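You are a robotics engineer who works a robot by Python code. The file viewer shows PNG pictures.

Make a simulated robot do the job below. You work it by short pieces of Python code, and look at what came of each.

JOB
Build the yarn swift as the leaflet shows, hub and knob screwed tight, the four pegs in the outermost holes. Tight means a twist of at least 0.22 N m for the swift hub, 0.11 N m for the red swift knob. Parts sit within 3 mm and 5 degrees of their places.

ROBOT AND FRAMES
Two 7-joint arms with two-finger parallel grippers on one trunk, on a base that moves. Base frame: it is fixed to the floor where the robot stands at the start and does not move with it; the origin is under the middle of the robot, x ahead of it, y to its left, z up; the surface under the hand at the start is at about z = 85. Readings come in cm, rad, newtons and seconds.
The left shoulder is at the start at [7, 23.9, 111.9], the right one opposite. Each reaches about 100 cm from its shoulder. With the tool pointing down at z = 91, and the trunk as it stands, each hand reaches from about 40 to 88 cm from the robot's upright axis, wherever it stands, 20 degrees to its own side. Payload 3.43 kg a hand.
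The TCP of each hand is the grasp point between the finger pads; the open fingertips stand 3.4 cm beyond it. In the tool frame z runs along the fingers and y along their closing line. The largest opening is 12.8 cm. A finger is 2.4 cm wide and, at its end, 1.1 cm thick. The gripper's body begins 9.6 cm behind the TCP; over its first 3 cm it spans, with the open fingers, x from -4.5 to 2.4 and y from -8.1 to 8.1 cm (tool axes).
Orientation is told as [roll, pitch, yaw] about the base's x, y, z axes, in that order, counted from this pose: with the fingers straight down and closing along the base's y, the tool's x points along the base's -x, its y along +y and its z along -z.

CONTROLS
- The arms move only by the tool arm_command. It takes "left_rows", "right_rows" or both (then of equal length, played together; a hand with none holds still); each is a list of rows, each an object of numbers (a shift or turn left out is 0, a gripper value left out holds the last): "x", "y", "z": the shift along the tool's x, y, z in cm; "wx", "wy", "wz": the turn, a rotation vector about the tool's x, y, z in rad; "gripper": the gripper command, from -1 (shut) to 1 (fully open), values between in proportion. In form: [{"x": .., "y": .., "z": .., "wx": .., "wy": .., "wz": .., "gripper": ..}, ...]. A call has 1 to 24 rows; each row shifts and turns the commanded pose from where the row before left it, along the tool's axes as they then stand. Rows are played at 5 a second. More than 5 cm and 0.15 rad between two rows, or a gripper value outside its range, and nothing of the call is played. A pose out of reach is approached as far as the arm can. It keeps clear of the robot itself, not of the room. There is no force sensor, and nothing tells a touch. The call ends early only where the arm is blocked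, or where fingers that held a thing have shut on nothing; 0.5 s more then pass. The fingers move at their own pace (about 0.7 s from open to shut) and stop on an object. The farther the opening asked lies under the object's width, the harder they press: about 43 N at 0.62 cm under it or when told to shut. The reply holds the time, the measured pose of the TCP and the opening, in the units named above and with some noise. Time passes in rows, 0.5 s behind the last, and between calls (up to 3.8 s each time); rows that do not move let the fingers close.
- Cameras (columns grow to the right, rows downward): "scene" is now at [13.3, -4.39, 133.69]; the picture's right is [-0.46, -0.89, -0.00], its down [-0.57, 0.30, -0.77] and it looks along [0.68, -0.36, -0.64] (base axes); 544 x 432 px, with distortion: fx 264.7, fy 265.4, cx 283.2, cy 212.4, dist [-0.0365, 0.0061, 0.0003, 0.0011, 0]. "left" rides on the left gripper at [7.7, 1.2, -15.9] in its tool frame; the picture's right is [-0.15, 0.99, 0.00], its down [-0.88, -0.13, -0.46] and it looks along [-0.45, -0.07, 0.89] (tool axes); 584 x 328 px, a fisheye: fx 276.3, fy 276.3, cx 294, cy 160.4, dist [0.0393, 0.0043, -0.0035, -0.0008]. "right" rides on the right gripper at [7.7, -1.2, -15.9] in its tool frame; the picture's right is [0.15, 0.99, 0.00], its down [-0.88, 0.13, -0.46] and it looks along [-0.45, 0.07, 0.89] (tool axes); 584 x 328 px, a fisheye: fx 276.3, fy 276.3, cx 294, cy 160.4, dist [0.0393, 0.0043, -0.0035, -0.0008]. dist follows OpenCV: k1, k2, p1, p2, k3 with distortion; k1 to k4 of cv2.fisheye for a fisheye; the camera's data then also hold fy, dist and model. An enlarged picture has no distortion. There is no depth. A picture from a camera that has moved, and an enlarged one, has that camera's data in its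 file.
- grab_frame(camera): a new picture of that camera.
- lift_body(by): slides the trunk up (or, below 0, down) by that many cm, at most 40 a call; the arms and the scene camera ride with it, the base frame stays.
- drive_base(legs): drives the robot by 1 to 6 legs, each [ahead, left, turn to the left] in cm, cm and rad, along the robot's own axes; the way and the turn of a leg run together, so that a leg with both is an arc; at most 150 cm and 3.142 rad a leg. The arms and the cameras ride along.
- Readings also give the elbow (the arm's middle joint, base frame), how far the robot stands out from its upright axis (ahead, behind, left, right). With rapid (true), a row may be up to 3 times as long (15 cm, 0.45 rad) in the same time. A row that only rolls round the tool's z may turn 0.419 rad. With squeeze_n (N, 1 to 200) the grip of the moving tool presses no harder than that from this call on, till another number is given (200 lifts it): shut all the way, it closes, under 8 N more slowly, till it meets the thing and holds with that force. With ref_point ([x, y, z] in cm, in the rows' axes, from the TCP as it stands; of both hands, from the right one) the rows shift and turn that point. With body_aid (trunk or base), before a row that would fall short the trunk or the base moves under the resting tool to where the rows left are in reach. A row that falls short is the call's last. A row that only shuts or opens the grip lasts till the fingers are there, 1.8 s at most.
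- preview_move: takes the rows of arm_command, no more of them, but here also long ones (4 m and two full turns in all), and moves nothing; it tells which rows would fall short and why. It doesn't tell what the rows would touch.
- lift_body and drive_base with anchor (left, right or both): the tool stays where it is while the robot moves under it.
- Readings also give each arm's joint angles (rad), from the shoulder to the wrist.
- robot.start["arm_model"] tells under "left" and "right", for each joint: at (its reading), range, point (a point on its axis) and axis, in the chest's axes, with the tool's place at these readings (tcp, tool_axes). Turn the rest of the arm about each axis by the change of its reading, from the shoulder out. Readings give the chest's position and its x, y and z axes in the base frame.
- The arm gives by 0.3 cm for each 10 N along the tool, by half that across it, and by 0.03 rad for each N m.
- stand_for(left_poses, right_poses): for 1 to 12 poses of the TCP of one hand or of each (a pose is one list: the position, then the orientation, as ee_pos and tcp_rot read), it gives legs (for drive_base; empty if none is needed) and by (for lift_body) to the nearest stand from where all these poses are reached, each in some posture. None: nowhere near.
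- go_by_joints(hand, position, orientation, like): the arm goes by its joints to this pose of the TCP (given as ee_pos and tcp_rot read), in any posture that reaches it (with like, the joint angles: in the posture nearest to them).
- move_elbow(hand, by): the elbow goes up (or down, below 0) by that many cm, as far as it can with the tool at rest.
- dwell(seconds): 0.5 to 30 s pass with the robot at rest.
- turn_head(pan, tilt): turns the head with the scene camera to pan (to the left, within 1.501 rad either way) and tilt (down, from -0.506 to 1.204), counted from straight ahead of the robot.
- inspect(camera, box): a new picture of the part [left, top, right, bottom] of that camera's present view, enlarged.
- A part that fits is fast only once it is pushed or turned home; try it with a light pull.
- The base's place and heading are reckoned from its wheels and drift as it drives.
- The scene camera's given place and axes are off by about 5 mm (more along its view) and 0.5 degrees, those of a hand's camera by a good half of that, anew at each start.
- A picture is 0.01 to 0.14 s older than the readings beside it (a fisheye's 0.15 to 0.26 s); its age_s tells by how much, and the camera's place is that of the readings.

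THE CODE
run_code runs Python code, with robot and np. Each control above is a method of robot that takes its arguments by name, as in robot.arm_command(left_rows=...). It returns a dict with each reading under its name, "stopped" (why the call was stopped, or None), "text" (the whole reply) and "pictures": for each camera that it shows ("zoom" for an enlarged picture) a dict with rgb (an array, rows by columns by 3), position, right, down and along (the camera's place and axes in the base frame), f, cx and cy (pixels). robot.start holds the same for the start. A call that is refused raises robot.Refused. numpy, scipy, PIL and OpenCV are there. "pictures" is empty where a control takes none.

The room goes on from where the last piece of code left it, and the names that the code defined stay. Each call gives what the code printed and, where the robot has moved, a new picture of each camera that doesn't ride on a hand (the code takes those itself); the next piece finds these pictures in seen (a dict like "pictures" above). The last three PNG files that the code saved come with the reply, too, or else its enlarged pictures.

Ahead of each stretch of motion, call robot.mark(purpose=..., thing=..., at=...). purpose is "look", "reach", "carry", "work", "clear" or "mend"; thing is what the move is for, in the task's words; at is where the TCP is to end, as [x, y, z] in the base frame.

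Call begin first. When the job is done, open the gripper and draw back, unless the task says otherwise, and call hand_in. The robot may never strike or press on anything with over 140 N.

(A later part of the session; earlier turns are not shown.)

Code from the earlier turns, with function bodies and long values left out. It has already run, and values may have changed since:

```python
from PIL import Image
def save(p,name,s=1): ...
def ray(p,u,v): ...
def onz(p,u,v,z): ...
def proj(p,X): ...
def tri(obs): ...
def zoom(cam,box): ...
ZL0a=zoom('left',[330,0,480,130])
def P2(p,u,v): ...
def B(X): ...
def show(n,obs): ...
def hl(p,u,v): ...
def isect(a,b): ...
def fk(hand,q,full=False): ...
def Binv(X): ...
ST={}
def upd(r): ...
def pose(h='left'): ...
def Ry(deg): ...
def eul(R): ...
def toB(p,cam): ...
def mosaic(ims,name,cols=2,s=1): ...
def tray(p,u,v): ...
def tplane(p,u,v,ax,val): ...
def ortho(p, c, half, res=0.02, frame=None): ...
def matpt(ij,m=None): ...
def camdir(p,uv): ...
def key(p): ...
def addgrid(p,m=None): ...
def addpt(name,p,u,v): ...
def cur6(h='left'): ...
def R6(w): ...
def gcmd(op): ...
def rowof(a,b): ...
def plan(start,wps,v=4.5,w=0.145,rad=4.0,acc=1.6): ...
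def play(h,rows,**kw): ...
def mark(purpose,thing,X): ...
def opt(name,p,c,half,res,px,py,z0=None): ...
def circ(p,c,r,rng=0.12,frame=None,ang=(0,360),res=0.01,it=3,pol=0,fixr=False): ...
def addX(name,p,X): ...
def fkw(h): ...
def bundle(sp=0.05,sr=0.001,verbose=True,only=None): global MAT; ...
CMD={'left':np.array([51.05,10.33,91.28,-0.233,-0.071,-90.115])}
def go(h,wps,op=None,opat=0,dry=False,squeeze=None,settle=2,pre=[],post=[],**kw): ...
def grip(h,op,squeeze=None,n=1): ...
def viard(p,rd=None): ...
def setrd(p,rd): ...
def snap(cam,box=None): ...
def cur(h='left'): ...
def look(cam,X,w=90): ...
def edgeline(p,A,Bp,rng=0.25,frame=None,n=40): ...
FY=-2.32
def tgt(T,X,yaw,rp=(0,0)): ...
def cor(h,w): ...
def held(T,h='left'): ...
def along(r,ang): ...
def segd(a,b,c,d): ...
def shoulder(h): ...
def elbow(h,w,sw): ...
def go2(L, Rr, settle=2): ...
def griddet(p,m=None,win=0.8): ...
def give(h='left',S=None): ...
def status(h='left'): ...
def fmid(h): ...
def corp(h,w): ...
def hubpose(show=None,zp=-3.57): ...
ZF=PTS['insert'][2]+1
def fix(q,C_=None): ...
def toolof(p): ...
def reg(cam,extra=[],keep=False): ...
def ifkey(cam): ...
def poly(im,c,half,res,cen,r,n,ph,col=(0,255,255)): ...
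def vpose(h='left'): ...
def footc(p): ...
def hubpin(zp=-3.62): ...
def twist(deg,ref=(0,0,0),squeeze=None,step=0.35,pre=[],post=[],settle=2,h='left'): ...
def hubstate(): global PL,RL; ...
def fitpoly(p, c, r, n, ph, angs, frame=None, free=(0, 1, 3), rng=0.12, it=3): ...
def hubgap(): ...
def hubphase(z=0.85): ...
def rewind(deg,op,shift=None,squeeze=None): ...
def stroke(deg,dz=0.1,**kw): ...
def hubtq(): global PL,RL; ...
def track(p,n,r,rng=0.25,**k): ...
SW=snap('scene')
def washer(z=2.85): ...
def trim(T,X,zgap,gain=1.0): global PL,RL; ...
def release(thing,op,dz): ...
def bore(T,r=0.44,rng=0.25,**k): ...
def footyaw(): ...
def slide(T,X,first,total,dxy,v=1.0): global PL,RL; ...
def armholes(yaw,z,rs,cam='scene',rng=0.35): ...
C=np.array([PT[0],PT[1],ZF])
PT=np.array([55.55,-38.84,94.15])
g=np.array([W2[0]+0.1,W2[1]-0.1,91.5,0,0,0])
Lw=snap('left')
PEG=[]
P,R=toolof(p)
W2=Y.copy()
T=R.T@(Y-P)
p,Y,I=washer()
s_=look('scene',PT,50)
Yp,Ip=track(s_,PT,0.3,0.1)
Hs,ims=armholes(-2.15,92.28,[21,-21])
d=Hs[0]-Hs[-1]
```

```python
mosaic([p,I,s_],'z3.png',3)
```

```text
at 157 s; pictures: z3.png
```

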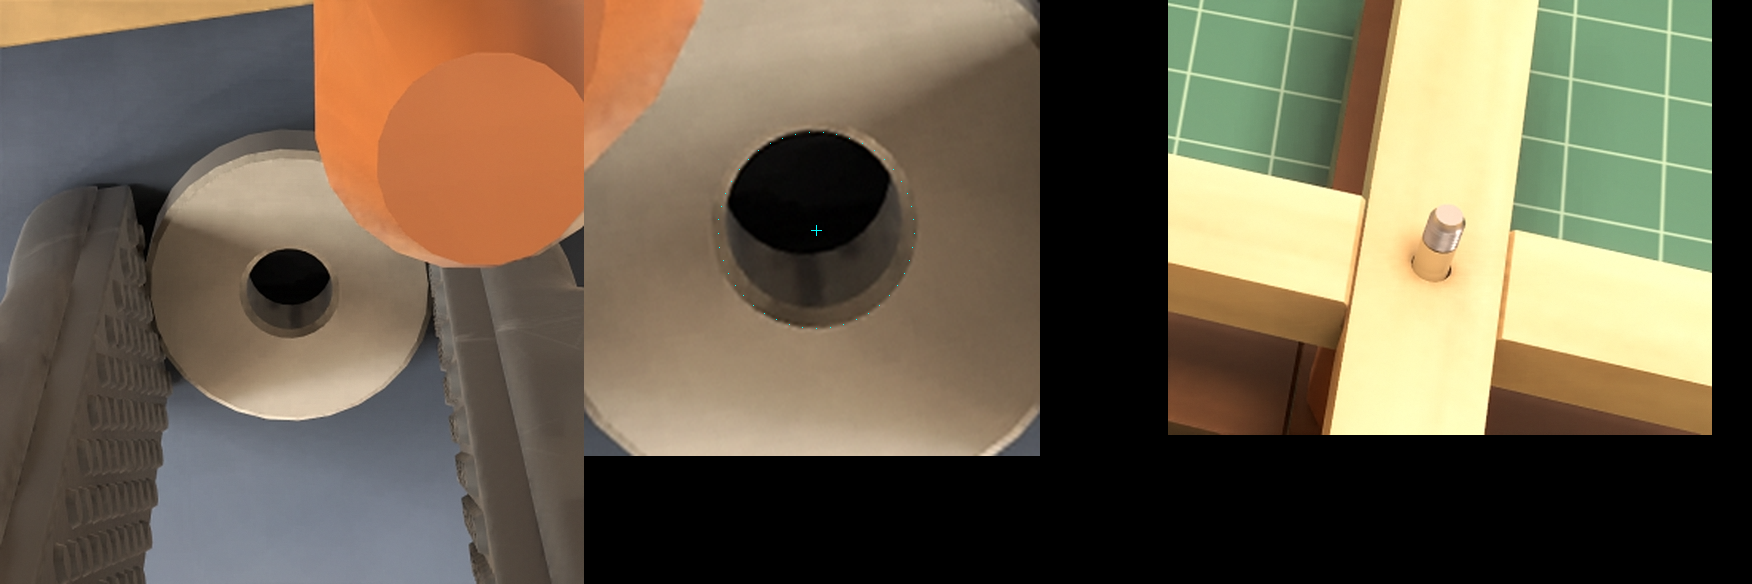

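```python
PT=np.array([55.55,-38.85,94.15]); WT=np.array([0.04,-0.01,3.6]); OFF=np.array([-0.19,0.07,0.1,0,0,0])
w=tgt(WT,PT+[0,0,0.45],0)-OFF; c0=CMD['left'].copy()
mark('carry','second washer',[PT[0],PT[1],95.9])
go('left',[c0+[0.8,-0.5,6,0,0,0],w+[0,7,3,0,0,0],w+[0,0,2,0,0,0],w],rad=[3,4,1.2,0],settle=2)
PL,RL=reg('left'); e=PL+RL@WT-PT; print('offset',e,'vis-cmd',PL-CMD['left'][:3])
p,Y,I=washer(); reg('scene'); s_=look('scene',PT,50); Ys,I2=track(s_,PL+RL@[0.04,-0.01,2.87],0.44,0.1,pol=1); print(Ys-PT)
mosaic([p,s_],'z1.png')
```

```text
left t 162.3 pose [ 55.543 -38.817  98.28   -0.229   0.229   0.115] open 2.89 give [ 0.4  -0.19 -0.31  0.07  0.28  0.01] 
  q [1.588, 0.272, -1.658, 1.758, 1.571, -1.482, 1.571] elbow [ 51.8  -5.3 125.2] chest [-12.58, -30.88, 124.53] 
  23 rows; meas-cmd [-0.237  0.093  0.18  -0.229  0.229  0.115]
reg left n=87 rms=0.34 tool [ 55.53  -38.936  98.215] [-0.136  0.195  0.004] vis-rd [-0.012 -0.119 -0.065]
offset [-0.072 -0.105  0.465] vis-cmd [-0.25  -0.026  0.115]
washer bore in tool [ 0.044 -0.     2.85 ] 0.443 0.87
reg scene n=161 rms=0.15 [-0.004  0.012  0.002]
 [ 55.466 -38.878  95.345] 0.506 0.73
[-0.084 -0.028  1.195]
at 162 s; pictures: scene, z1.png
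```

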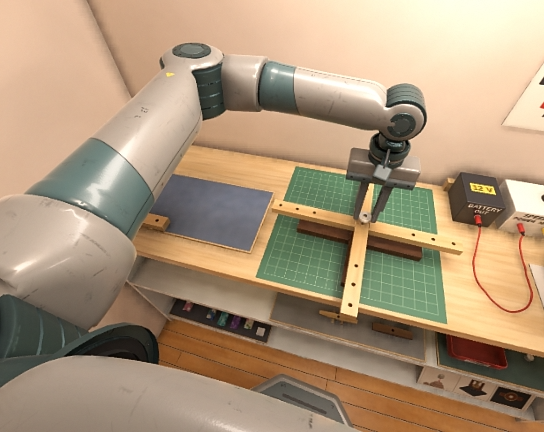

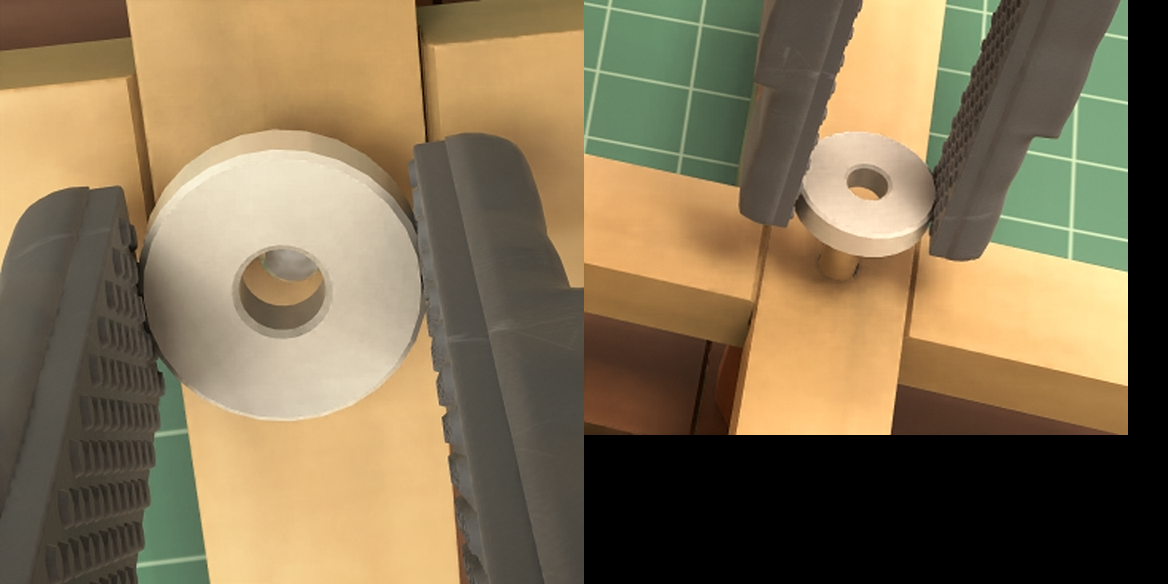

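```python
c0=CMD['left'].copy()
go('left',[c0+[0.05,0.02,-0.3,0,0,0],c0+[0.05,0.02,-2.42,0,0,0]],v=0.45,rad=0.1)
PL,RL=reg('left'); e=PL+RL@WT-PT; print('offset',e,'vis-cmd',PL-CMD['left'][:3])
p=look('left',PT,80); mosaic([p,look('scene',PT,50)],'z1.png')
```

```text
left t 164.0 pose [ 55.613 -38.982  95.93   -0.172   0.     -0.   ] open 2.89 give [ 0.43 -0.27 -0.35  0.25  0.05 -0.01] 
  q [1.553, 0.269, -1.676, 1.749, 1.534, -1.459, 1.567] elbow [ 52.2  -5.1 123.6] chest [-12.62, -30.86, 124.55] 
  8 rows; meas-cmd [-0.217 -0.092  0.25  -0.172  0.    -0.   ]
reg left n=87 rms=0.36 tool [ 55.529 -38.85   95.952] [-0.2    0.112  0.015] vis-rd [-0.084  0.132  0.022]
offset [-0.068 -0.023 -1.798] vis-cmd [-0.301  0.04   0.272]
at 164 s; pictures: scene, z1.png
```

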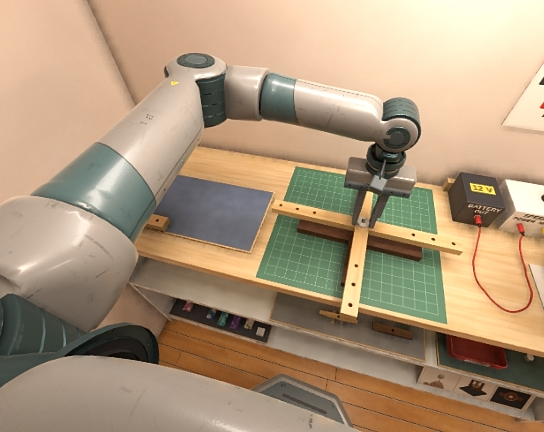

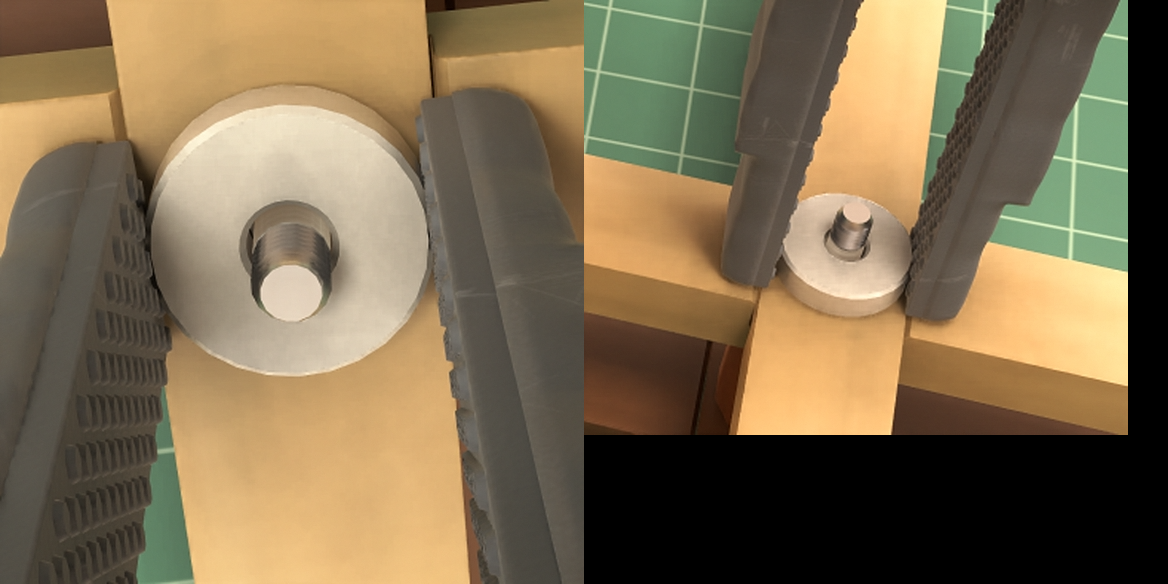

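```python
KB=onz(fix(SW),128.5,171.5,87.3); print(KB)
zl=toB(ZL0a,'left'); K0=onz(zl,596/2,813/2,87.9); print(K0)
x,q=fitpoly(zl,K0,1.1,12,0,np.arange(0,360,3),free=(0,1,3,4),rng=0.2); print(x,q)
Image.fromarray(ortho(zl,K0,2.5,0.01)).save('z3.png')
ky=(x[3]+15)%30+60; ky=ky if ky<81 else ky-30; print(ky)
release('second washer',4.6,3.5)
g=np.array([KB[0]+0.2,KB[1],93.0,0,0,ky])
mark('reach','red swift knob',[KB[0],KB[1],89.4])
go('left',[g+[-0.8,-8,6,0,0,-3],g+[0,0,2,0,0,0],g],rad=[5,2,0],settle=3)
p=look('left',KB,90); reg('scene'); s_=look('scene',KB,45); mosaic([p,s_],'z1.png',2,1.5)
```

```text
[62.387 36.217 87.3  ]
[61.459 36.76  87.9  ]
[61.466 36.843 87.9    1.82   1.201] 0.65
76.81973804384762
left t 165.7 pose [ 55.614 -38.906  99.25   -0.172   0.115   0.057] open 4.56 give [ 0.39 -0.18 -0.28 -0.05  0.22  0.08] 
  q [1.6, 0.269, -1.653, 1.756, 1.583, -1.491, 1.569] elbow [ 51.5  -5.3 125.5] chest [-12.54, -30.92, 124.72] 
  4 rows; meas-cmd [-0.216 -0.016  0.07  -0.172  0.115  0.057]
left t 171.3 pose [62.204 36.206 93.19  -0.057 -0.057 77.006] open 4.56 give [ 0.25 -0.22  0.06  0.21  0.28  0.07] 
  q [1.496, 1.234, -1.702, 1.004, 1.66, -1.382, 1.19] elbow [ 29.4  28.1 122.7] chest [-12.44, -30.66, 124.43] 
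  24 rows; meas-cmd [-0.382 -0.011  0.19  -0.057 -0.057  0.186]
reg scene n=167 rms=0.15 [-0.02   0.007  0.001]
at 171 s; pictures: scene, z3.png, z1.png
```

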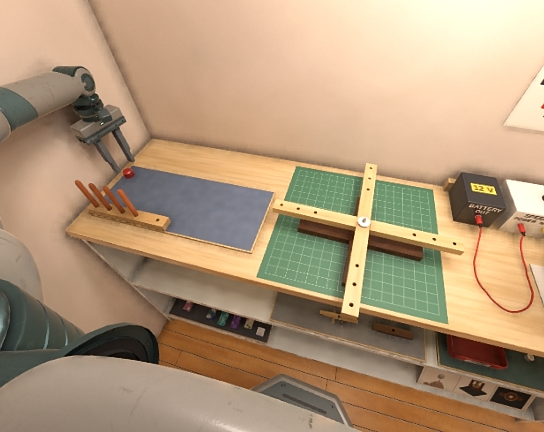

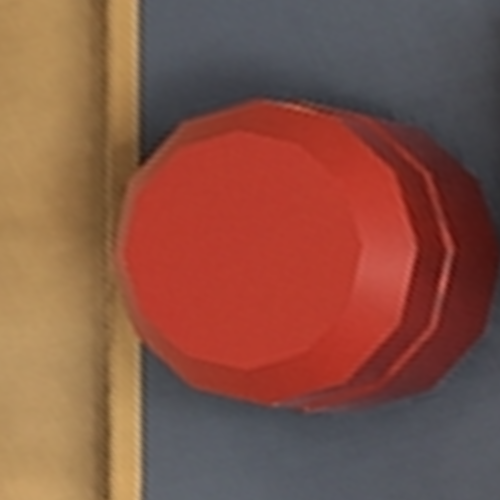

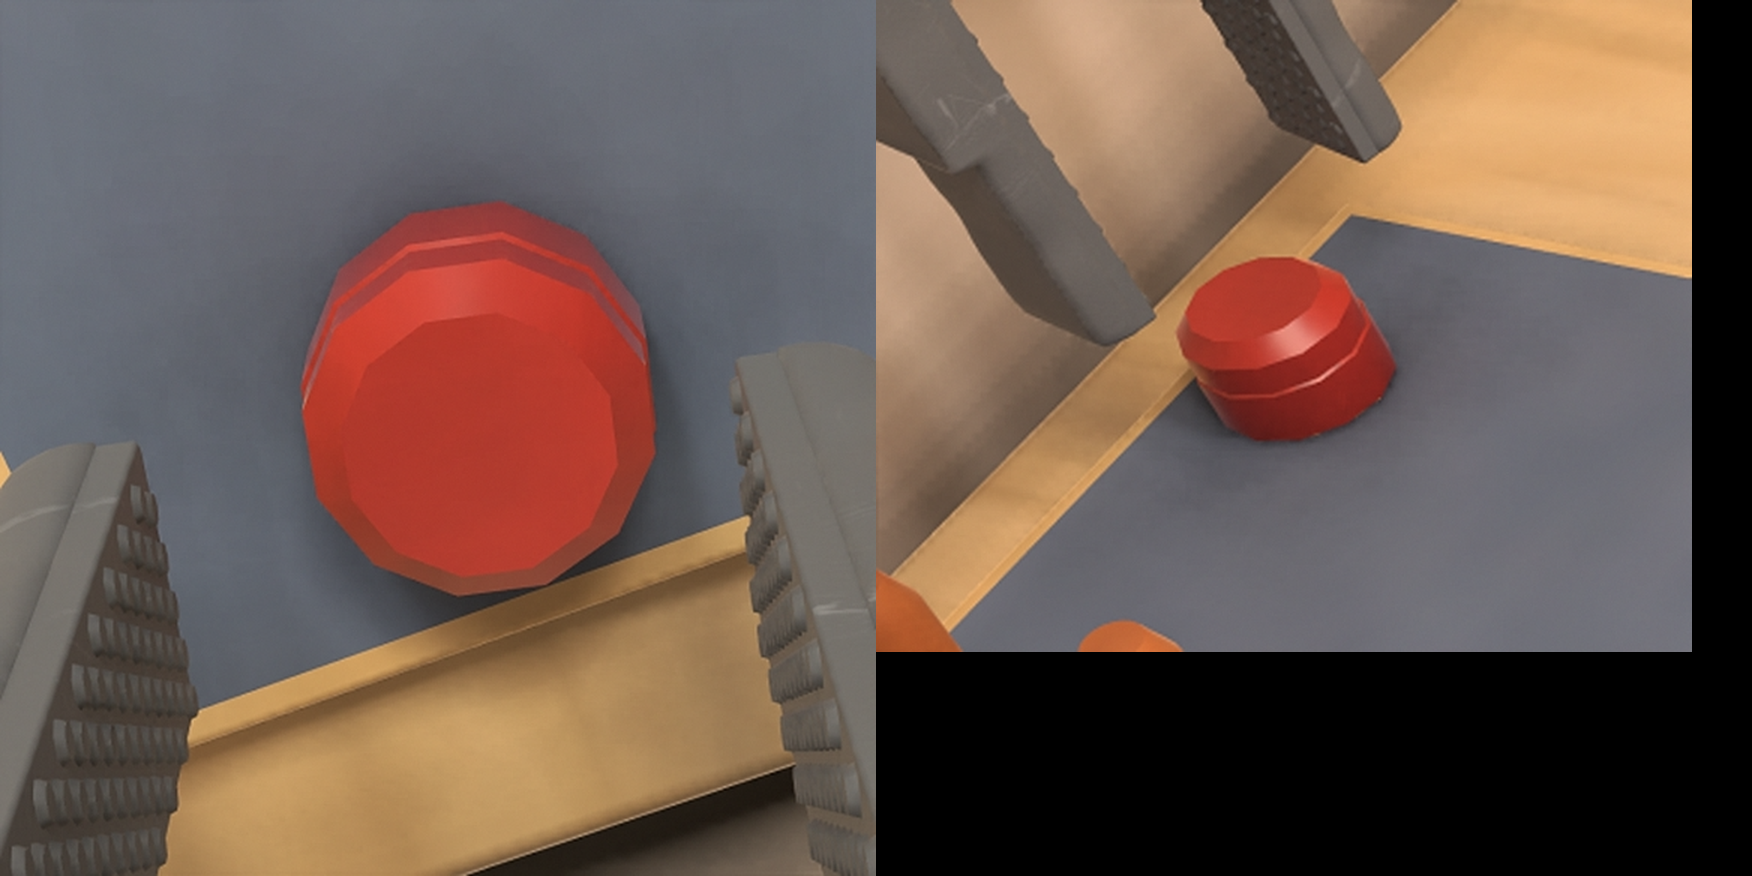

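```python
def P15(p,u,v): return (p,u/1.5-.17,v/1.5-.17)
Kt,e=tri([P15(p,480,444),P15(s_,1257-876,297)]); print(Kt,e)
xt,q=fitpoly(p,onz(*P15(p,480,444),Kt[2]),1.2,12,2,np.arange(0,360,3),free=(0,1,3,4),rng=0.08); print('top',xt,q)
xb,q=fitpoly(p,[xt[0],xt[1],85.56],1.6,12,2,np.arange(-160,-50,2),free=(0,1,3,4),rng=0.12); print('bottom',xb,q)
xs,q=fitpoly(s_,[Kt[0],Kt[1],85.56],1.6,12,2,np.arange(-200,-40,2),free=(0,1,3,4),rng=0.2); print('scene bottom',xs,q)
P,R=toolof(p); print(R.T@(xt[:3]-P))
mosaic([poly(ortho(q_,xb[:3],2.5,0.008),xb[:3],2.5,0.008,xt,1.6,12,xt[3]) for q_ in (p,s_)],'z1.png')
```

```text
[62.001 36.17  87.719] [0.02, 0.02]
top [62.004 36.215 87.719  1.805  1.215] 0.97
bottom [62.001 36.215 85.56   1.708  1.617] 1.0
scene bottom [61.969 36.213 85.56   1.488  1.589] 0.74
[0.041 0.203 5.471]
at 171 s; pictures: z1.png
```

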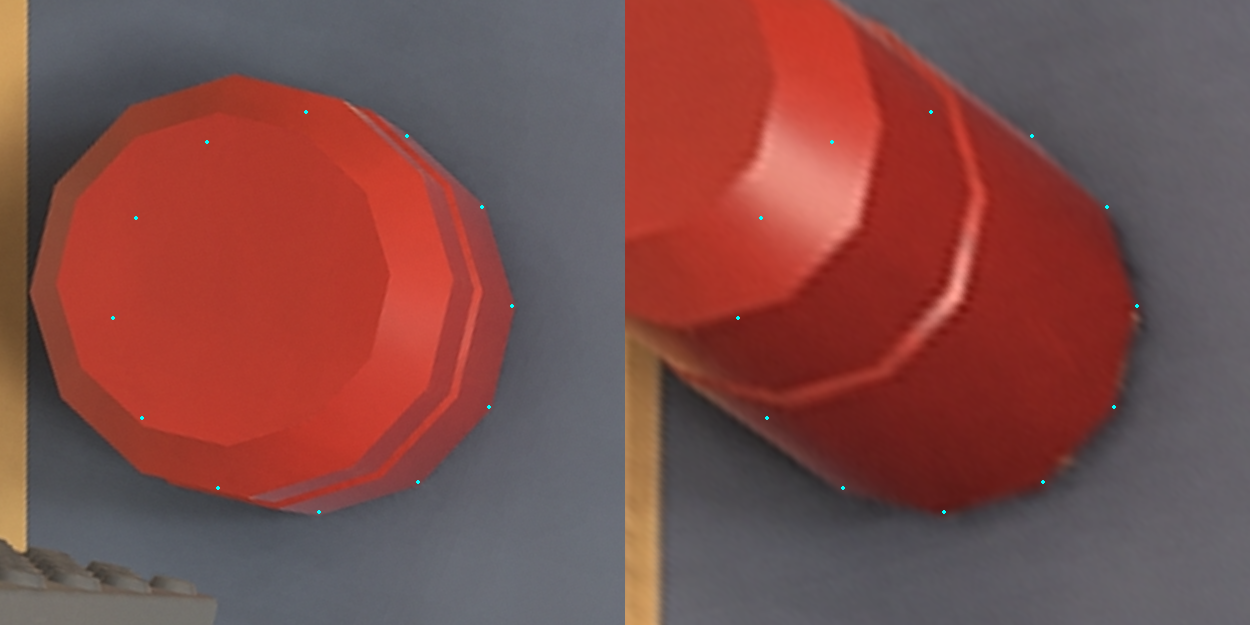

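```python
def knobtop(z=1.5):
    p=look('left',held([0,0,z+0.5]),80); x,q=fitpoly(p,[0,0,z],1.2,12,15,np.arange(0,360,3),frame=toolof(p),free=(0,1,2,3),rng=0.16); print('knob top in tool',x,q); return p,x
d=R@np.array([0.13,0.215,3.72]); c0=CMD['left'].copy()
go('left',[c0+[d[0],d[1],-1.5,0,0,0],c0+np.r_[d,0,0,0]],v=1.0,rad=0.7,post=[{'x':0.0},{'gripper':-1}],squeeze=12,settle=2)
p,xk=knobtop(); mosaic([p,look('scene',KB,45)],'z1.png')
reg('scene'); s_=look('scene',PT,50); Yp,Ip=track(s_,PT,0.3,0.08); Yw,Iw=track(s_,[PT[0],PT[1],93.08],1.45,0.12); mosaic([s_,Ip],'z2.png')
```

```text
left t 174.5 pose [62.175 36.095 89.24   0.172  0.229 76.891] open 3.05 give [ 0.31 -0.16 -0.1   0.2   0.19  0.03] 
  q [1.414, 1.211, -1.695, 0.97, 1.684, -1.318, 1.173] elbow [ 30.2  27.3 121. ] chest [-12.44, -30.66, 124.43] 
  9 rows; meas-cmd [-0.177 -0.046 -0.04   0.172  0.229  0.071]
knob top in tool [-0.149 -0.005  1.419 14.905  1.2  ] 1.0
reg scene n=167 rms=0.15 [-0.016  0.003  0.005]
 [ 55.543 -38.861  94.15 ] 0.296 0.9
 [ 55.471 -38.831  93.08 ] 1.498 0.94
at 175 s; pictures: scene, z1.png, z2.png
```

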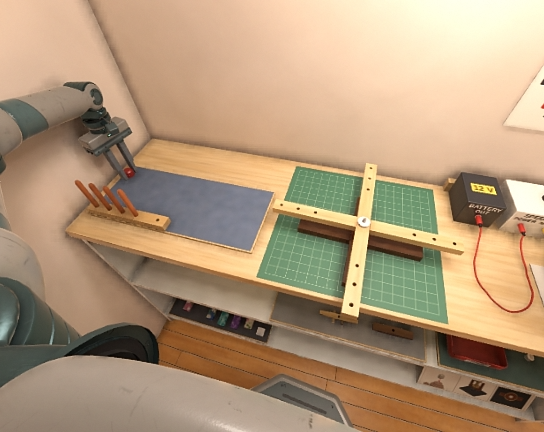

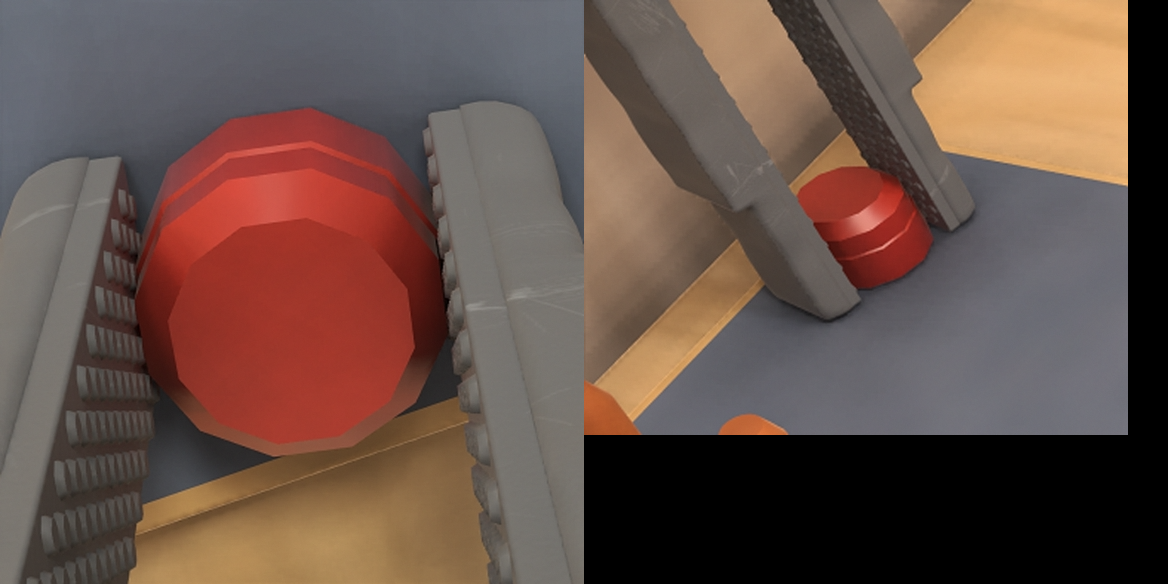

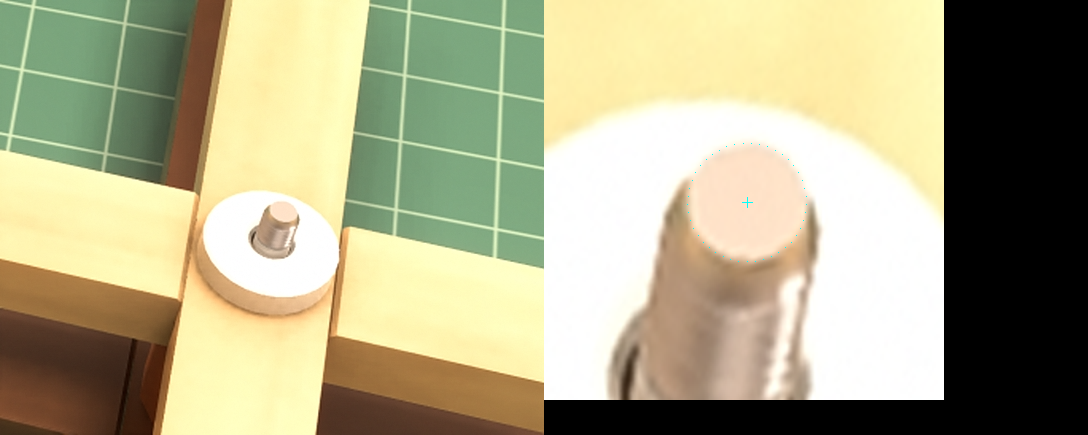

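```python
KT=np.array([-0.16,-0.005,3.58]); OFF=np.array([-0.22,0.06,0.1,0,0,0])
w=tgt(KT,PT+[0,0,0.45],ky)-OFF; c0=CMD['left'].copy()
mark('carry','red swift knob',[PT[0],PT[1],97.3])
go('left',[c0+[0,-1,6,0,0,0],w+[0.5,7,3,0,0,0],w+[0,0,2,0,0,0],w],rad=[3,4,1.2,0],settle=2)
PL,RL=reg('left'); e=PL+RL@KT-PT; print('offset',e,'vis-cmd',PL-CMD['left'][:3])
p,xk=knobtop(); reg('scene'); s_=look('scene',PT,50)
mosaic([p,s_],'z1.png')
```

```text
left t 180.1 pose [ 55.545 -39.153  98.17    0.172   0.115  76.891] open 3.05 give [ 0.24 -0.17 -0.22  0.27  0.16  0.02] 
  q [1.595, 0.264, -1.67, 1.751, 1.578, -1.47, 2.911] elbow [ 51.8  -5.3 125. ] chest [-12.44, -30.97, 124.44] 
  23 rows; meas-cmd [-0.184 -0.088  0.09   0.172  0.115  0.071]
reg left n=96 rms=0.37 tool [ 55.578 -39.227  98.076] [ 0.181  0.199 76.897] vis-rd [ 0.033 -0.074 -0.094]
offset [ 0.055 -0.232  0.346] vis-cmd [-0.151 -0.162 -0.004]
knob top in tool [-0.148 -0.006  1.421 15.215  1.2  ] 0.96
reg scene n=162 rms=0.16 [-0.012  0.009  0.001]
at 180 s; pictures: scene, z1.png
```

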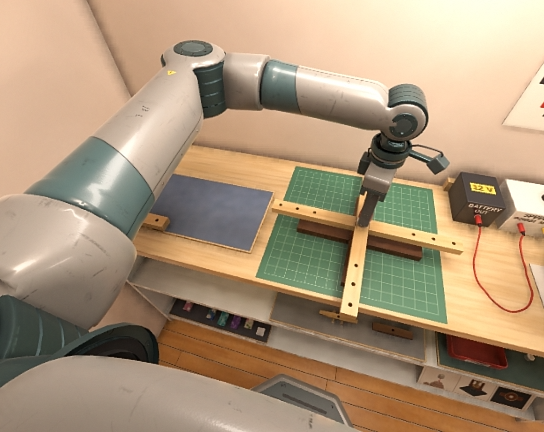

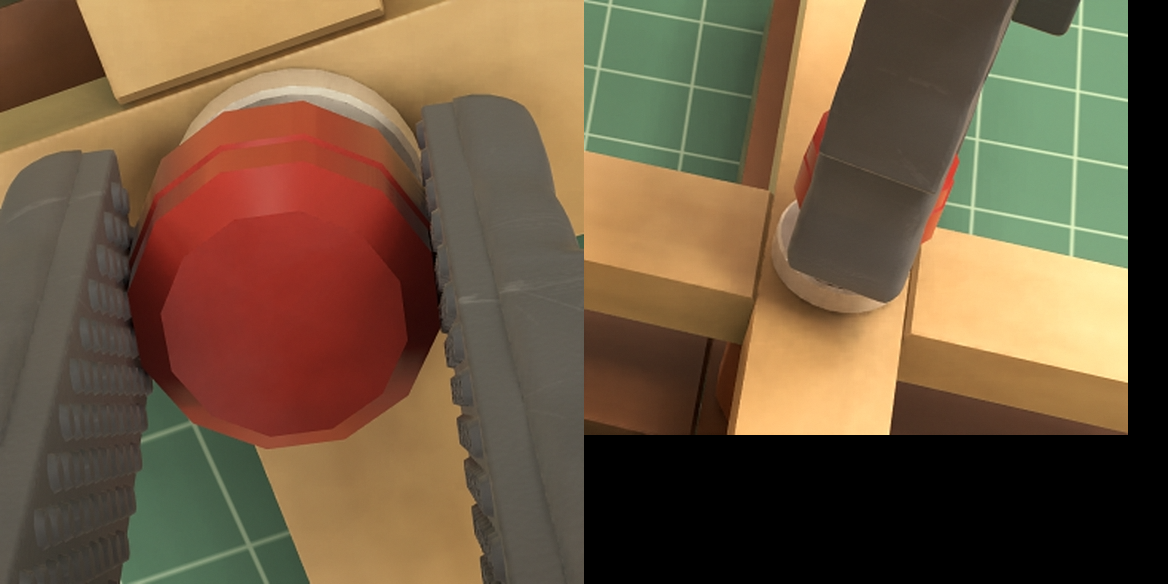

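```python
go('left',[CMD['left']+[-0.02,0.05,-0.3,0,0,0]],v=0.5)
PL,RL=reg('left'); e=PL+RL@KT-PT; print('offset',e,'vis-cmd',PL-CMD['left'][:3])
if np.hypot(e[0],e[1])<0.08:
    go('left',[CMD['left']+[-e[0]*.6,-e[1]*.6,-e[2]-0.65,0,0,0]],v=0.3)
    PL,RL=reg('left'); e=PL+RL@KT-PT; print('offset',e,'vis-cmd',PL-CMD['left'][:3])
p,xk=knobtop(); save(p,'z1.png',0.7)
```

```text
left t 180.8 pose [ 55.735 -39.115  97.83    0.172   0.115  76.891] open 3.05 give [ 0.33 -0.24 -0.27  0.14  0.19 -0.02] 
  q [1.592, 0.265, -1.674, 1.749, 1.574, -1.468, 2.909] elbow [ 52.   -5.1 125.1] chest [-12.44, -30.98, 124.44] 
  3 rows; meas-cmd [ 0.027 -0.101  0.05   0.172  0.115  0.071]
reg left n=92 rms=0.38 tool [ 55.6   -39.031  97.808] [ 0.19   0.197 76.884] vis-rd [-0.135  0.084 -0.022]
offset [ 0.077 -0.036  0.077] vis-cmd [-0.109 -0.016  0.028]
knob top in tool [-0.147 -0.006  1.421 14.894  1.2  ] 0.97
at 181 s; pictures: scene, z1.png
```

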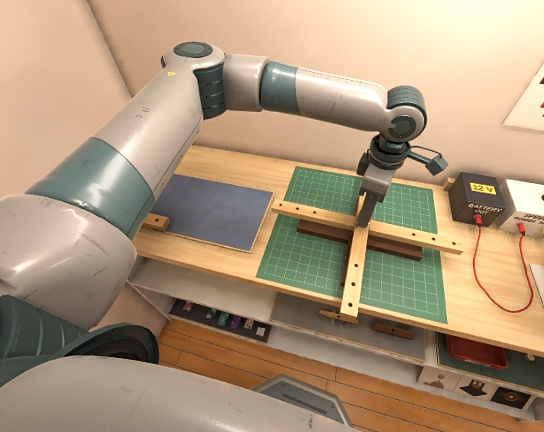

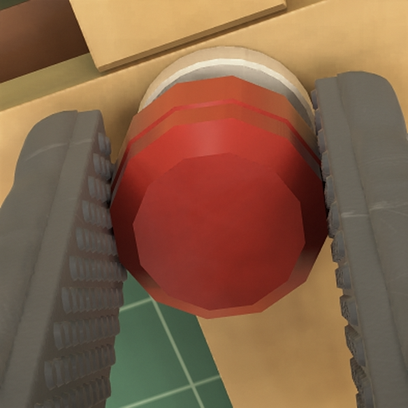

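```python
go('left',[CMD['left']+[-0.05,0.0,-0.6,0,0,0]],v=0.3)
def kstate():
    global PL,RL
    PL,RL=reg('left'); p,xk=knobtop(); top=PL+RL@xk[:3]; yv=eul(RL)[2]
    print('knob top',top,'bottom-pin',top-[0,0,2.16]-PT,'vis-cmd',PL-CMD['left'][:3],'yaw give',round((yv-CMD['left'][5]+180)%360-180,2),'world phase',round((yv-xk[3])%30,2)); return p,xk,top
p,xk,top=kstate(); save(p,'z1.png',0.7)
```

```text
left t 181.9 pose [ 55.599 -39.     97.43    0.057   0.115  76.891] open 3.05 give [ 0.3  -0.25 -0.25  0.2   0.09 -0.02] 
  q [1.585, 0.269, -1.677, 1.754, 1.566, -1.463, 2.911] elbow [ 51.9  -5.2 124.7] chest [-12.48, -30.98, 124.45] 
  5 rows; meas-cmd [-0.06   0.015  0.25   0.057  0.115  0.071]
reg left n=90 rms=0.40 tool [ 55.519 -38.946  97.373] [ 0.083  0.221 76.879] vis-rd [-0.08   0.054 -0.057]
knob top in tool [-0.148 -0.006  1.428 15.112  1.2  ] 0.97
knob top [ 55.556 -38.808  95.944] bottom-pin [ 0.006  0.042 -0.366] vis-cmd [-0.139  0.069  0.193] yaw give 0.06 world phase 1.77
at 182 s; pictures: scene, z1.png
```

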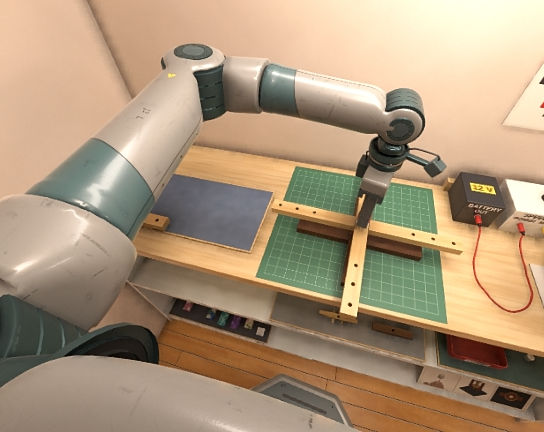

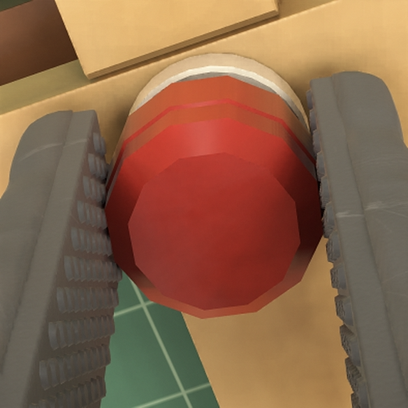

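```python
mark('work','red swift knob',[PT[0],PT[1],96.8])
go('left',[CMD['left']+[0,0,-0.25,0,0,0]],v=0.3); p,xk,top1=kstate()
if top[2]-top1[2]<0.12 or (PL-CMD['left'][:3])[2]>0.33:
    REF=(-0.155,-0.005,0)
    twist(330,REF,step=0.35,settle=4); p,xk,top=kstate()
mosaic([p,look('scene',PT,50)],'z1.png')
```

```text
left t 182.8 pose [ 55.594 -39.013  97.43   -0.      0.229  76.948] open 3.05 give [ 0.34 -0.19 -0.3   0.03  0.23  0.09] 
  q [1.585, 0.265, -1.677, 1.751, 1.564, -1.464, 2.911] elbow [ 51.8  -5.2 124.6] chest [-12.54, -30.87, 124.46] 
  4 rows; meas-cmd [-0.065  0.002  0.5   -0.     0.229  0.128]
reg left n=90 rms=0.40 tool [ 55.519 -38.95   97.369] [ 0.078  0.182 76.902] vis-rd [-0.074  0.063 -0.061]
knob top in tool [-0.147 -0.006  1.425 14.918  1.2  ] 0.97
knob top [ 55.556 -38.812  95.943] bottom-pin [ 0.006  0.038 -0.367] vis-cmd [-0.139  0.065  0.439] yaw give 0.08 world phase 1.98
left t 187.3 pose [  55.56   -38.984   97.34    -0.229    0.    -252.857] open 3.05 give [ 0.32 -0.21 -0.18  0.08  0.11  0.08] 
  q [1.581, 0.264, -1.686, 1.751, 1.555, -1.459, -2.843] elbow [ 52.1  -5.5 124.9] chest [-12.59, -30.89, 124.81] 
  meas-cmd [-0.179  0.031  0.41  -0.229  0.     0.323]
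reg left n=84 rms=0.40 tool [ 55.59  -38.977  97.247] [ -0.15   -0.033 107.04 ] vis-rd [ 0.03   0.006 -0.093]
knob top in tool [-0.16  -0.012  1.435 15.185  1.2  ] 0.99
knob top [ 55.558 -38.819  95.812] bottom-pin [ 0.008  0.031 -0.498] vis-cmd [-0.149  0.037  0.317] yaw give 0.22 world phase 1.86
at 187 s; pictures: scene, z1.png
```

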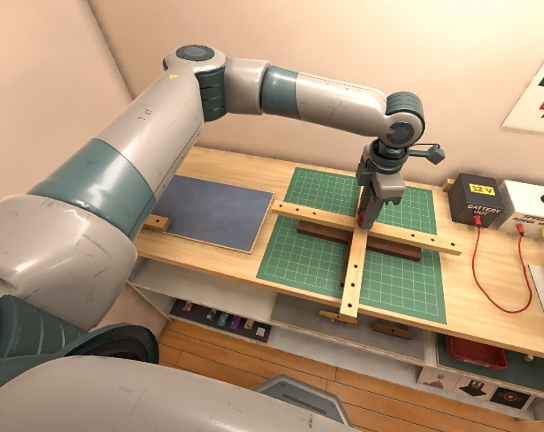

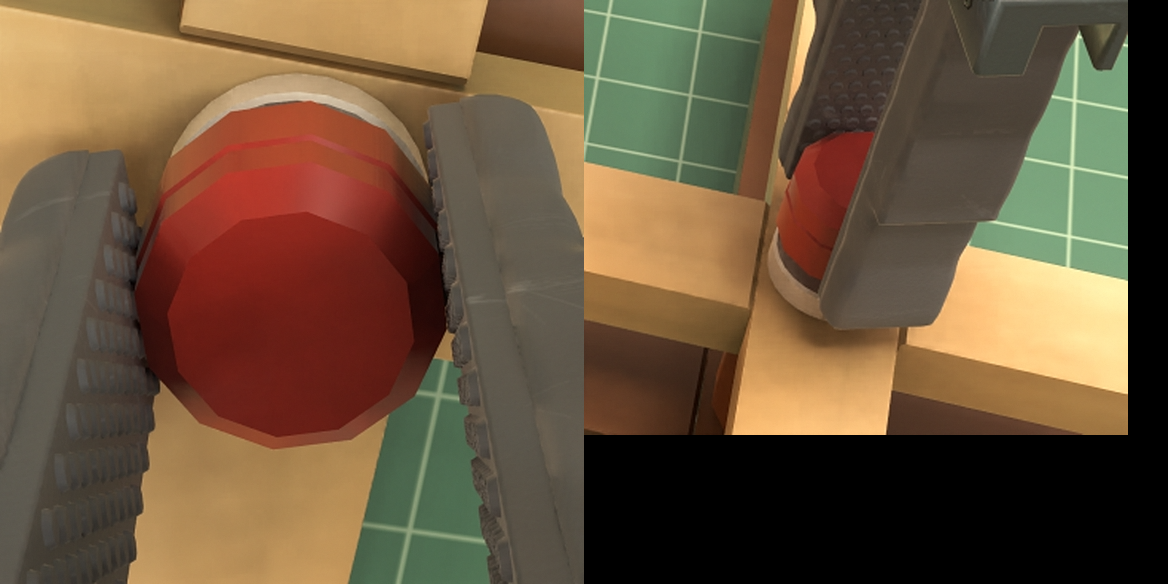

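```python
AY=-2.13
def asm(verbose=False):
    global AY,FY
    import io,contextlib
    with contextlib.redirect_stdout(io.StringIO()):
        reg('scene'); Hs,ims=armholes(AY+90,92.28,[12,-12],rng=0.4); d=Hs[0]-Hs[-1]; AY=np.degrees(np.arctan2(d[1],d[0]))-90; fy=footyaw()
    FY=fy; print('arms yaw',round(AY,2),'centre',Hs.mean(0),'span',round(np.linalg.norm(d),2),'foot yaw',round(fy,2)); return Hs.mean(0)
asm()
sh=R6(CMD['left'])@np.array(REF)+[0,0,0.2]
rewind(330,4.5,sh,squeeze=12)
stroke(330,0.2,step=0.38); upd(robot.dwell(seconds=0.5))
p,xk,top=kstate(); asm(); mosaic([p,look('scene',PT,50)],'z1.png')
```

```text
arms yaw -2.08 centre [ 55.52  -38.816  92.28 ] span 24.0 foot yaw -1.24
left t 193.3 pose [ 55.577 -38.922  97.29    0.057   0.     76.948] open 3.05 give [ 0.37 -0.17 -0.21  0.16  0.22  0.03] 
  q [1.59, 0.269, -1.684, 1.758, 1.566, -1.459, 2.915] elbow [ 51.9  -4.9 124.9] chest [-12.54, -31.04, 124.31] 
  meas-cmd [-0.122 -0.057  0.16   0.057  0.     0.128]
left t 197.6 pose [  55.577  -38.846   97.11     0.115   -0.115 -252.857] open 3.05 give [ 0.46 -0.1  -0.23 -0.    0.32 -0.02] 
  q [1.585, 0.265, -1.693, 1.754, 1.56, -1.454, -2.84] elbow [ 51.6  -5.4 124.9] chest [-12.62, -30.96, 124.7] 
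  meas-cmd [-0.122  0.019  0.18   0.115 -0.115  0.323]
reg left n=80 rms=0.38 tool [ 55.513 -38.819  97.029] [ -0.023  -0.184 107.194] vis-rd [-0.063  0.027 -0.081]
knob top in tool [-0.004 -0.01   1.332 14.707  1.2  ] 0.99
knob top [ 55.521 -38.807  95.697] bottom-pin [-0.029  0.043 -0.613] vis-cmd [-0.185  0.046  0.099] yaw give 0.37 world phase 2.49
arms yaw -2.09 centre [ 55.479 -38.8    92.28 ] span 24.0 foot yaw -1.25
at 198 s; pictures: scene, z1.png
```

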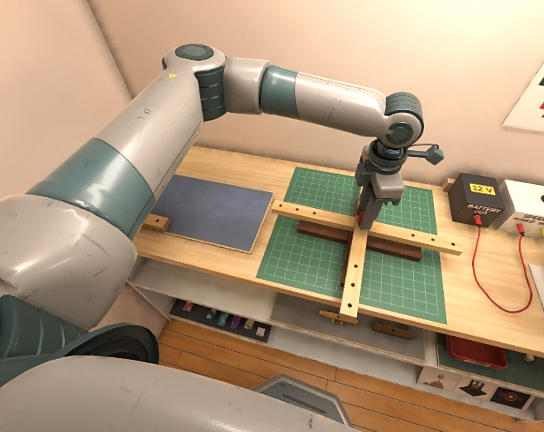

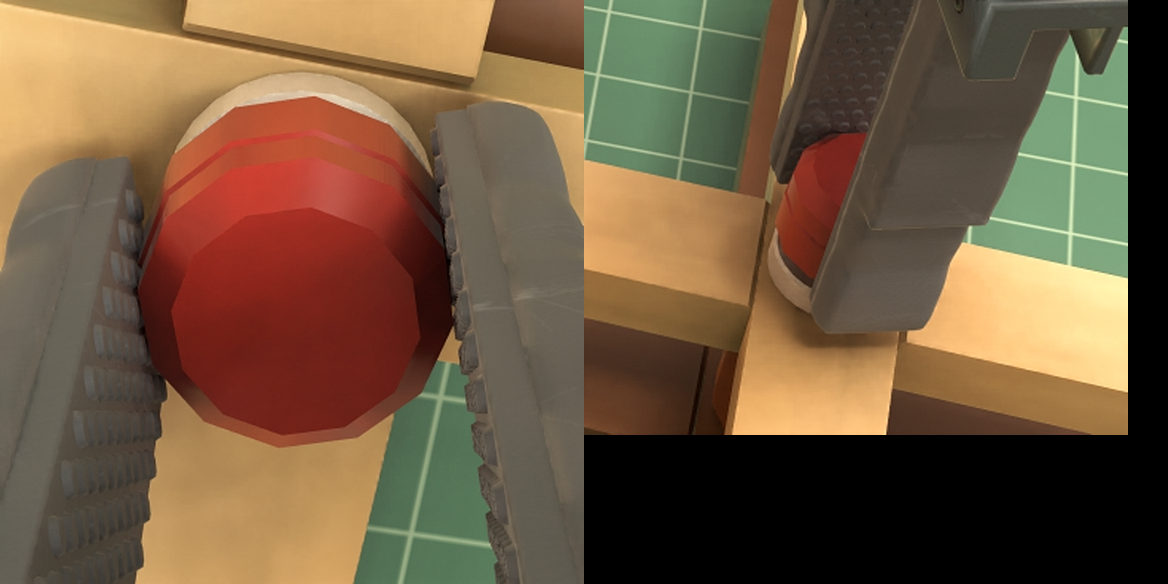

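```python
FY=-2.31
def footyaw():
    e1=np.array([np.cos(np.radians(FY)),np.sin(np.radians(FY)),0]); e2=np.array([-e1[1],e1[0],0]); c=np.array([C[0],C[1],ZF]); o=[]
    for r in(12,-12):
        p=look('scene',c+e2*r,60); a,b,q=edgeline(p,c+e2*(r-3)-e1*2,c+e2*(r+3)-e1*2,0.4); o.append((a+b)/2)
    d=o[0]-o[1]; return np.degrees(np.arctan2(d[1],d[0]))-90
asm(); FY0=FY
import io,contextlib
def kstrokes(segs):
    global KTOT
    rewind(330,4.5,[0,0,0.15],squeeze=12); p,x0=knobtop(1.35)
    for k,d_ in enumerate(segs):
        with contextlib.redirect_stdout(io.StringIO()):
            c=stroke(d_,0.27 if k==0 else 0,step=0.36); p,x=knobtop(1.35); asm()
        KTOT+=d_; print(KTOT,'phase',round(x[3],2),'z',round(x[2],2),'open',ST['left_opening'],'meas-cmd',c-CMD['left'],'foot',round(FY,2),'arms',round(AY,2))
        if abs(x[3]-x0[3])>1.2 or abs(FY-FY0)>0.6 or abs(ST['left_opening']-3.05)>0.035: print('resists'); return True
    return False
KTOT=660
done=kstrokes([160,170])
p,xk,top=kstate()
if not done:
    done=kstrokes([110,110,110]); p,xk,top=kstate()
mosaic([p,look('scene',PT,50)],'z1.png')
```

```text
arms yaw -2.09 centre [ 55.479 -38.801  92.28 ] span 24.0 foot yaw -2.28
left t 203.9 pose [ 55.451 -38.78   97.15    0.057   0.115  77.349] open 3.12 give [ 0.2  -0.19 -0.17  0.24  0.16  0.06] 
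  q [1.593, 0.271, -1.691, 1.759, 1.569, -1.449, 2.92] elbow [ 51.8  -5.2 124.8] chest [-12.45, -30.94, 124.25] 
  meas-cmd [-0.248  0.085  0.07   0.057  0.115  0.53 ]
knob top in tool [-0.004 -0.006  1.436 14.833  1.2  ] 0.98
820 phase 14.98 z 1.42 open 3.12 meas-cmd [-0.15  -0.069  0.41   0.057  0.172  0.273] foot -2.27 arms -2.07
resists
reg left n=81 rms=0.47 tool [ 55.555 -38.81   97.068] [ -0.044   0.12  -82.504] vis-rd [ 0.006  0.124 -0.152]
knob top in tool [ 0.014 -0.008  1.414 14.858  1.2  ] 0.99
knob top [ 55.544 -38.794  95.655] bottom-pin [-0.006  0.056 -0.655] vis-cmd [-0.144  0.055  0.258] yaw give 0.68 world phase 22.64
at 207 s; pictures: scene, z1.png
```

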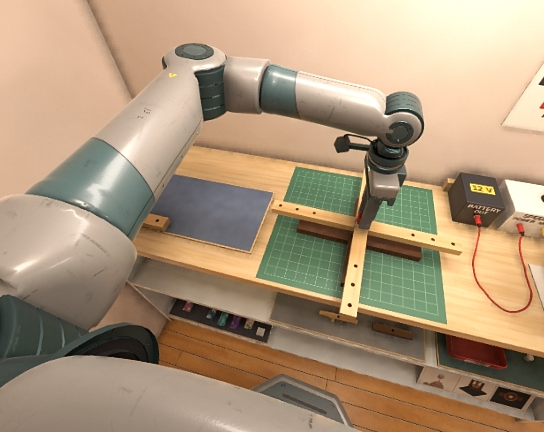

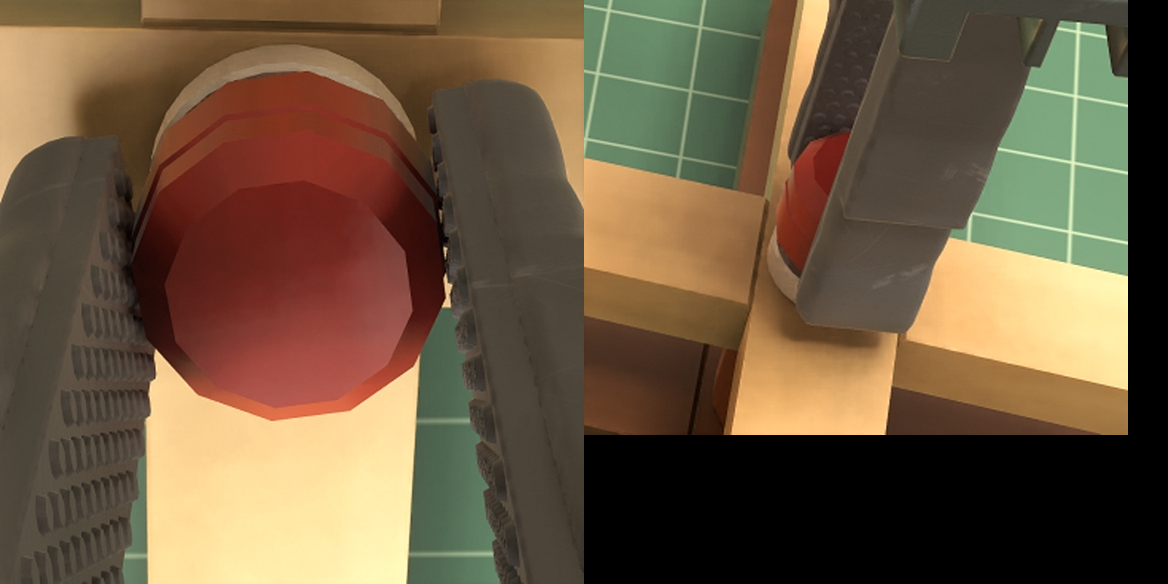

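```python
def ksegs(segs,dz=0.25):
    global KTOT
    p,x0=knobtop(1.35); o0=ST['left_opening']
    for k,d_ in enumerate(segs):
        with contextlib.redirect_stdout(io.StringIO()):
            c=stroke(d_,dz if k==0 else 0,step=0.36); p,x=knobtop(1.35); asm()
        KTOT+=d_; print(KTOT,'phase',round(x[3],2),'z',round(x[2],2),'open',ST['left_opening'],'meas-cmd',c-CMD['left'],'foot',round(FY,2),'arms',round(AY,2))
        if abs(x[3]-x0[3])>1.2 or abs(FY-FY0)>0.6 or abs(ST['left_opening']-o0)>0.035: print('resists'); return True
    return False
done=ksegs([170],0); p,xk,top=kstate()
if not done:
    rewind(330,4.5,[0,0,0.17],squeeze=12); done=ksegs([110,110,110]); p,xk,top=kstate()
mosaic([p,look('scene',PT,50)],'z1.png')
```

```text
knob top in tool [ 0.014 -0.008  1.414 15.11   1.2  ] 0.99
990 phase 14.79 z 1.42 open 3.12 meas-cmd [-0.186 -0.008  0.26  -0.115  0.057  0.037] foot -2.27 arms -2.09
reg left n=82 rms=0.38 tool [ 55.525 -38.806  97.01 ] [ -0.069   0.033 107.134] vis-rd [ 0.013  0.067 -0.06 ]
knob top in tool [ 0.007 -0.009  1.423 14.741  1.2  ] 1.0
knob top [ 55.539 -38.811  95.587] bottom-pin [-0.011  0.039 -0.723] vis-cmd [-0.173  0.059  0.2  ] yaw give 0.31 world phase 2.39
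left t 215.1 pose [ 55.53  -38.659  96.99    0.     -0.057  76.948] open 3.04 give [ 0.32 -0.02 -0.29  0.12  0.1  -0.06] 
  q [1.6, 0.267, -1.703, 1.756, 1.574, -1.443, 2.915] elbow [ 51.9  -5.4 125.4] chest [-12.53, -30.96, 124.29] 
  meas-cmd [-0.169  0.206  0.01   0.    -0.057  0.128]
knob top in tool [ 0.397  0.029  0.53  15.136  1.2  ] 0.36
1100 phase 14.78 z 0.5 open 3.06 meas-cmd [-0.089 -0.032  0.22   0.172 -0.172  0.522] foot -2.27 arms -2.08
1210 phase 15.29 z 1.42 open 3.06 meas-cmd [-0.318 -0.032  0.2    0.115 -0.286  0.285] foot -2.27 arms -2.08
1320 phase 15.36 z 1.41 open 3.06 meas-cmd [-0.262  0.068  0.17   0.172 -0.229  0.381] foot -2.31 arms -2.12
reg left n=81 rms=0.38 tool [ 55.518 -38.76   96.885] [  0.136  -0.217 107.201] vis-rd [ 0.081  0.037 -0.015]
knob top in tool [ 0.069 -0.007  1.416 15.411  1.2  ] 0.98
knob top [ 55.54  -38.82   95.468] bottom-pin [-0.01   0.03  -0.842] vis-cmd [-0.181  0.105  0.155] yaw give 0.38 world phase 1.79
at 222 s; pictures: scene, z1.png
```

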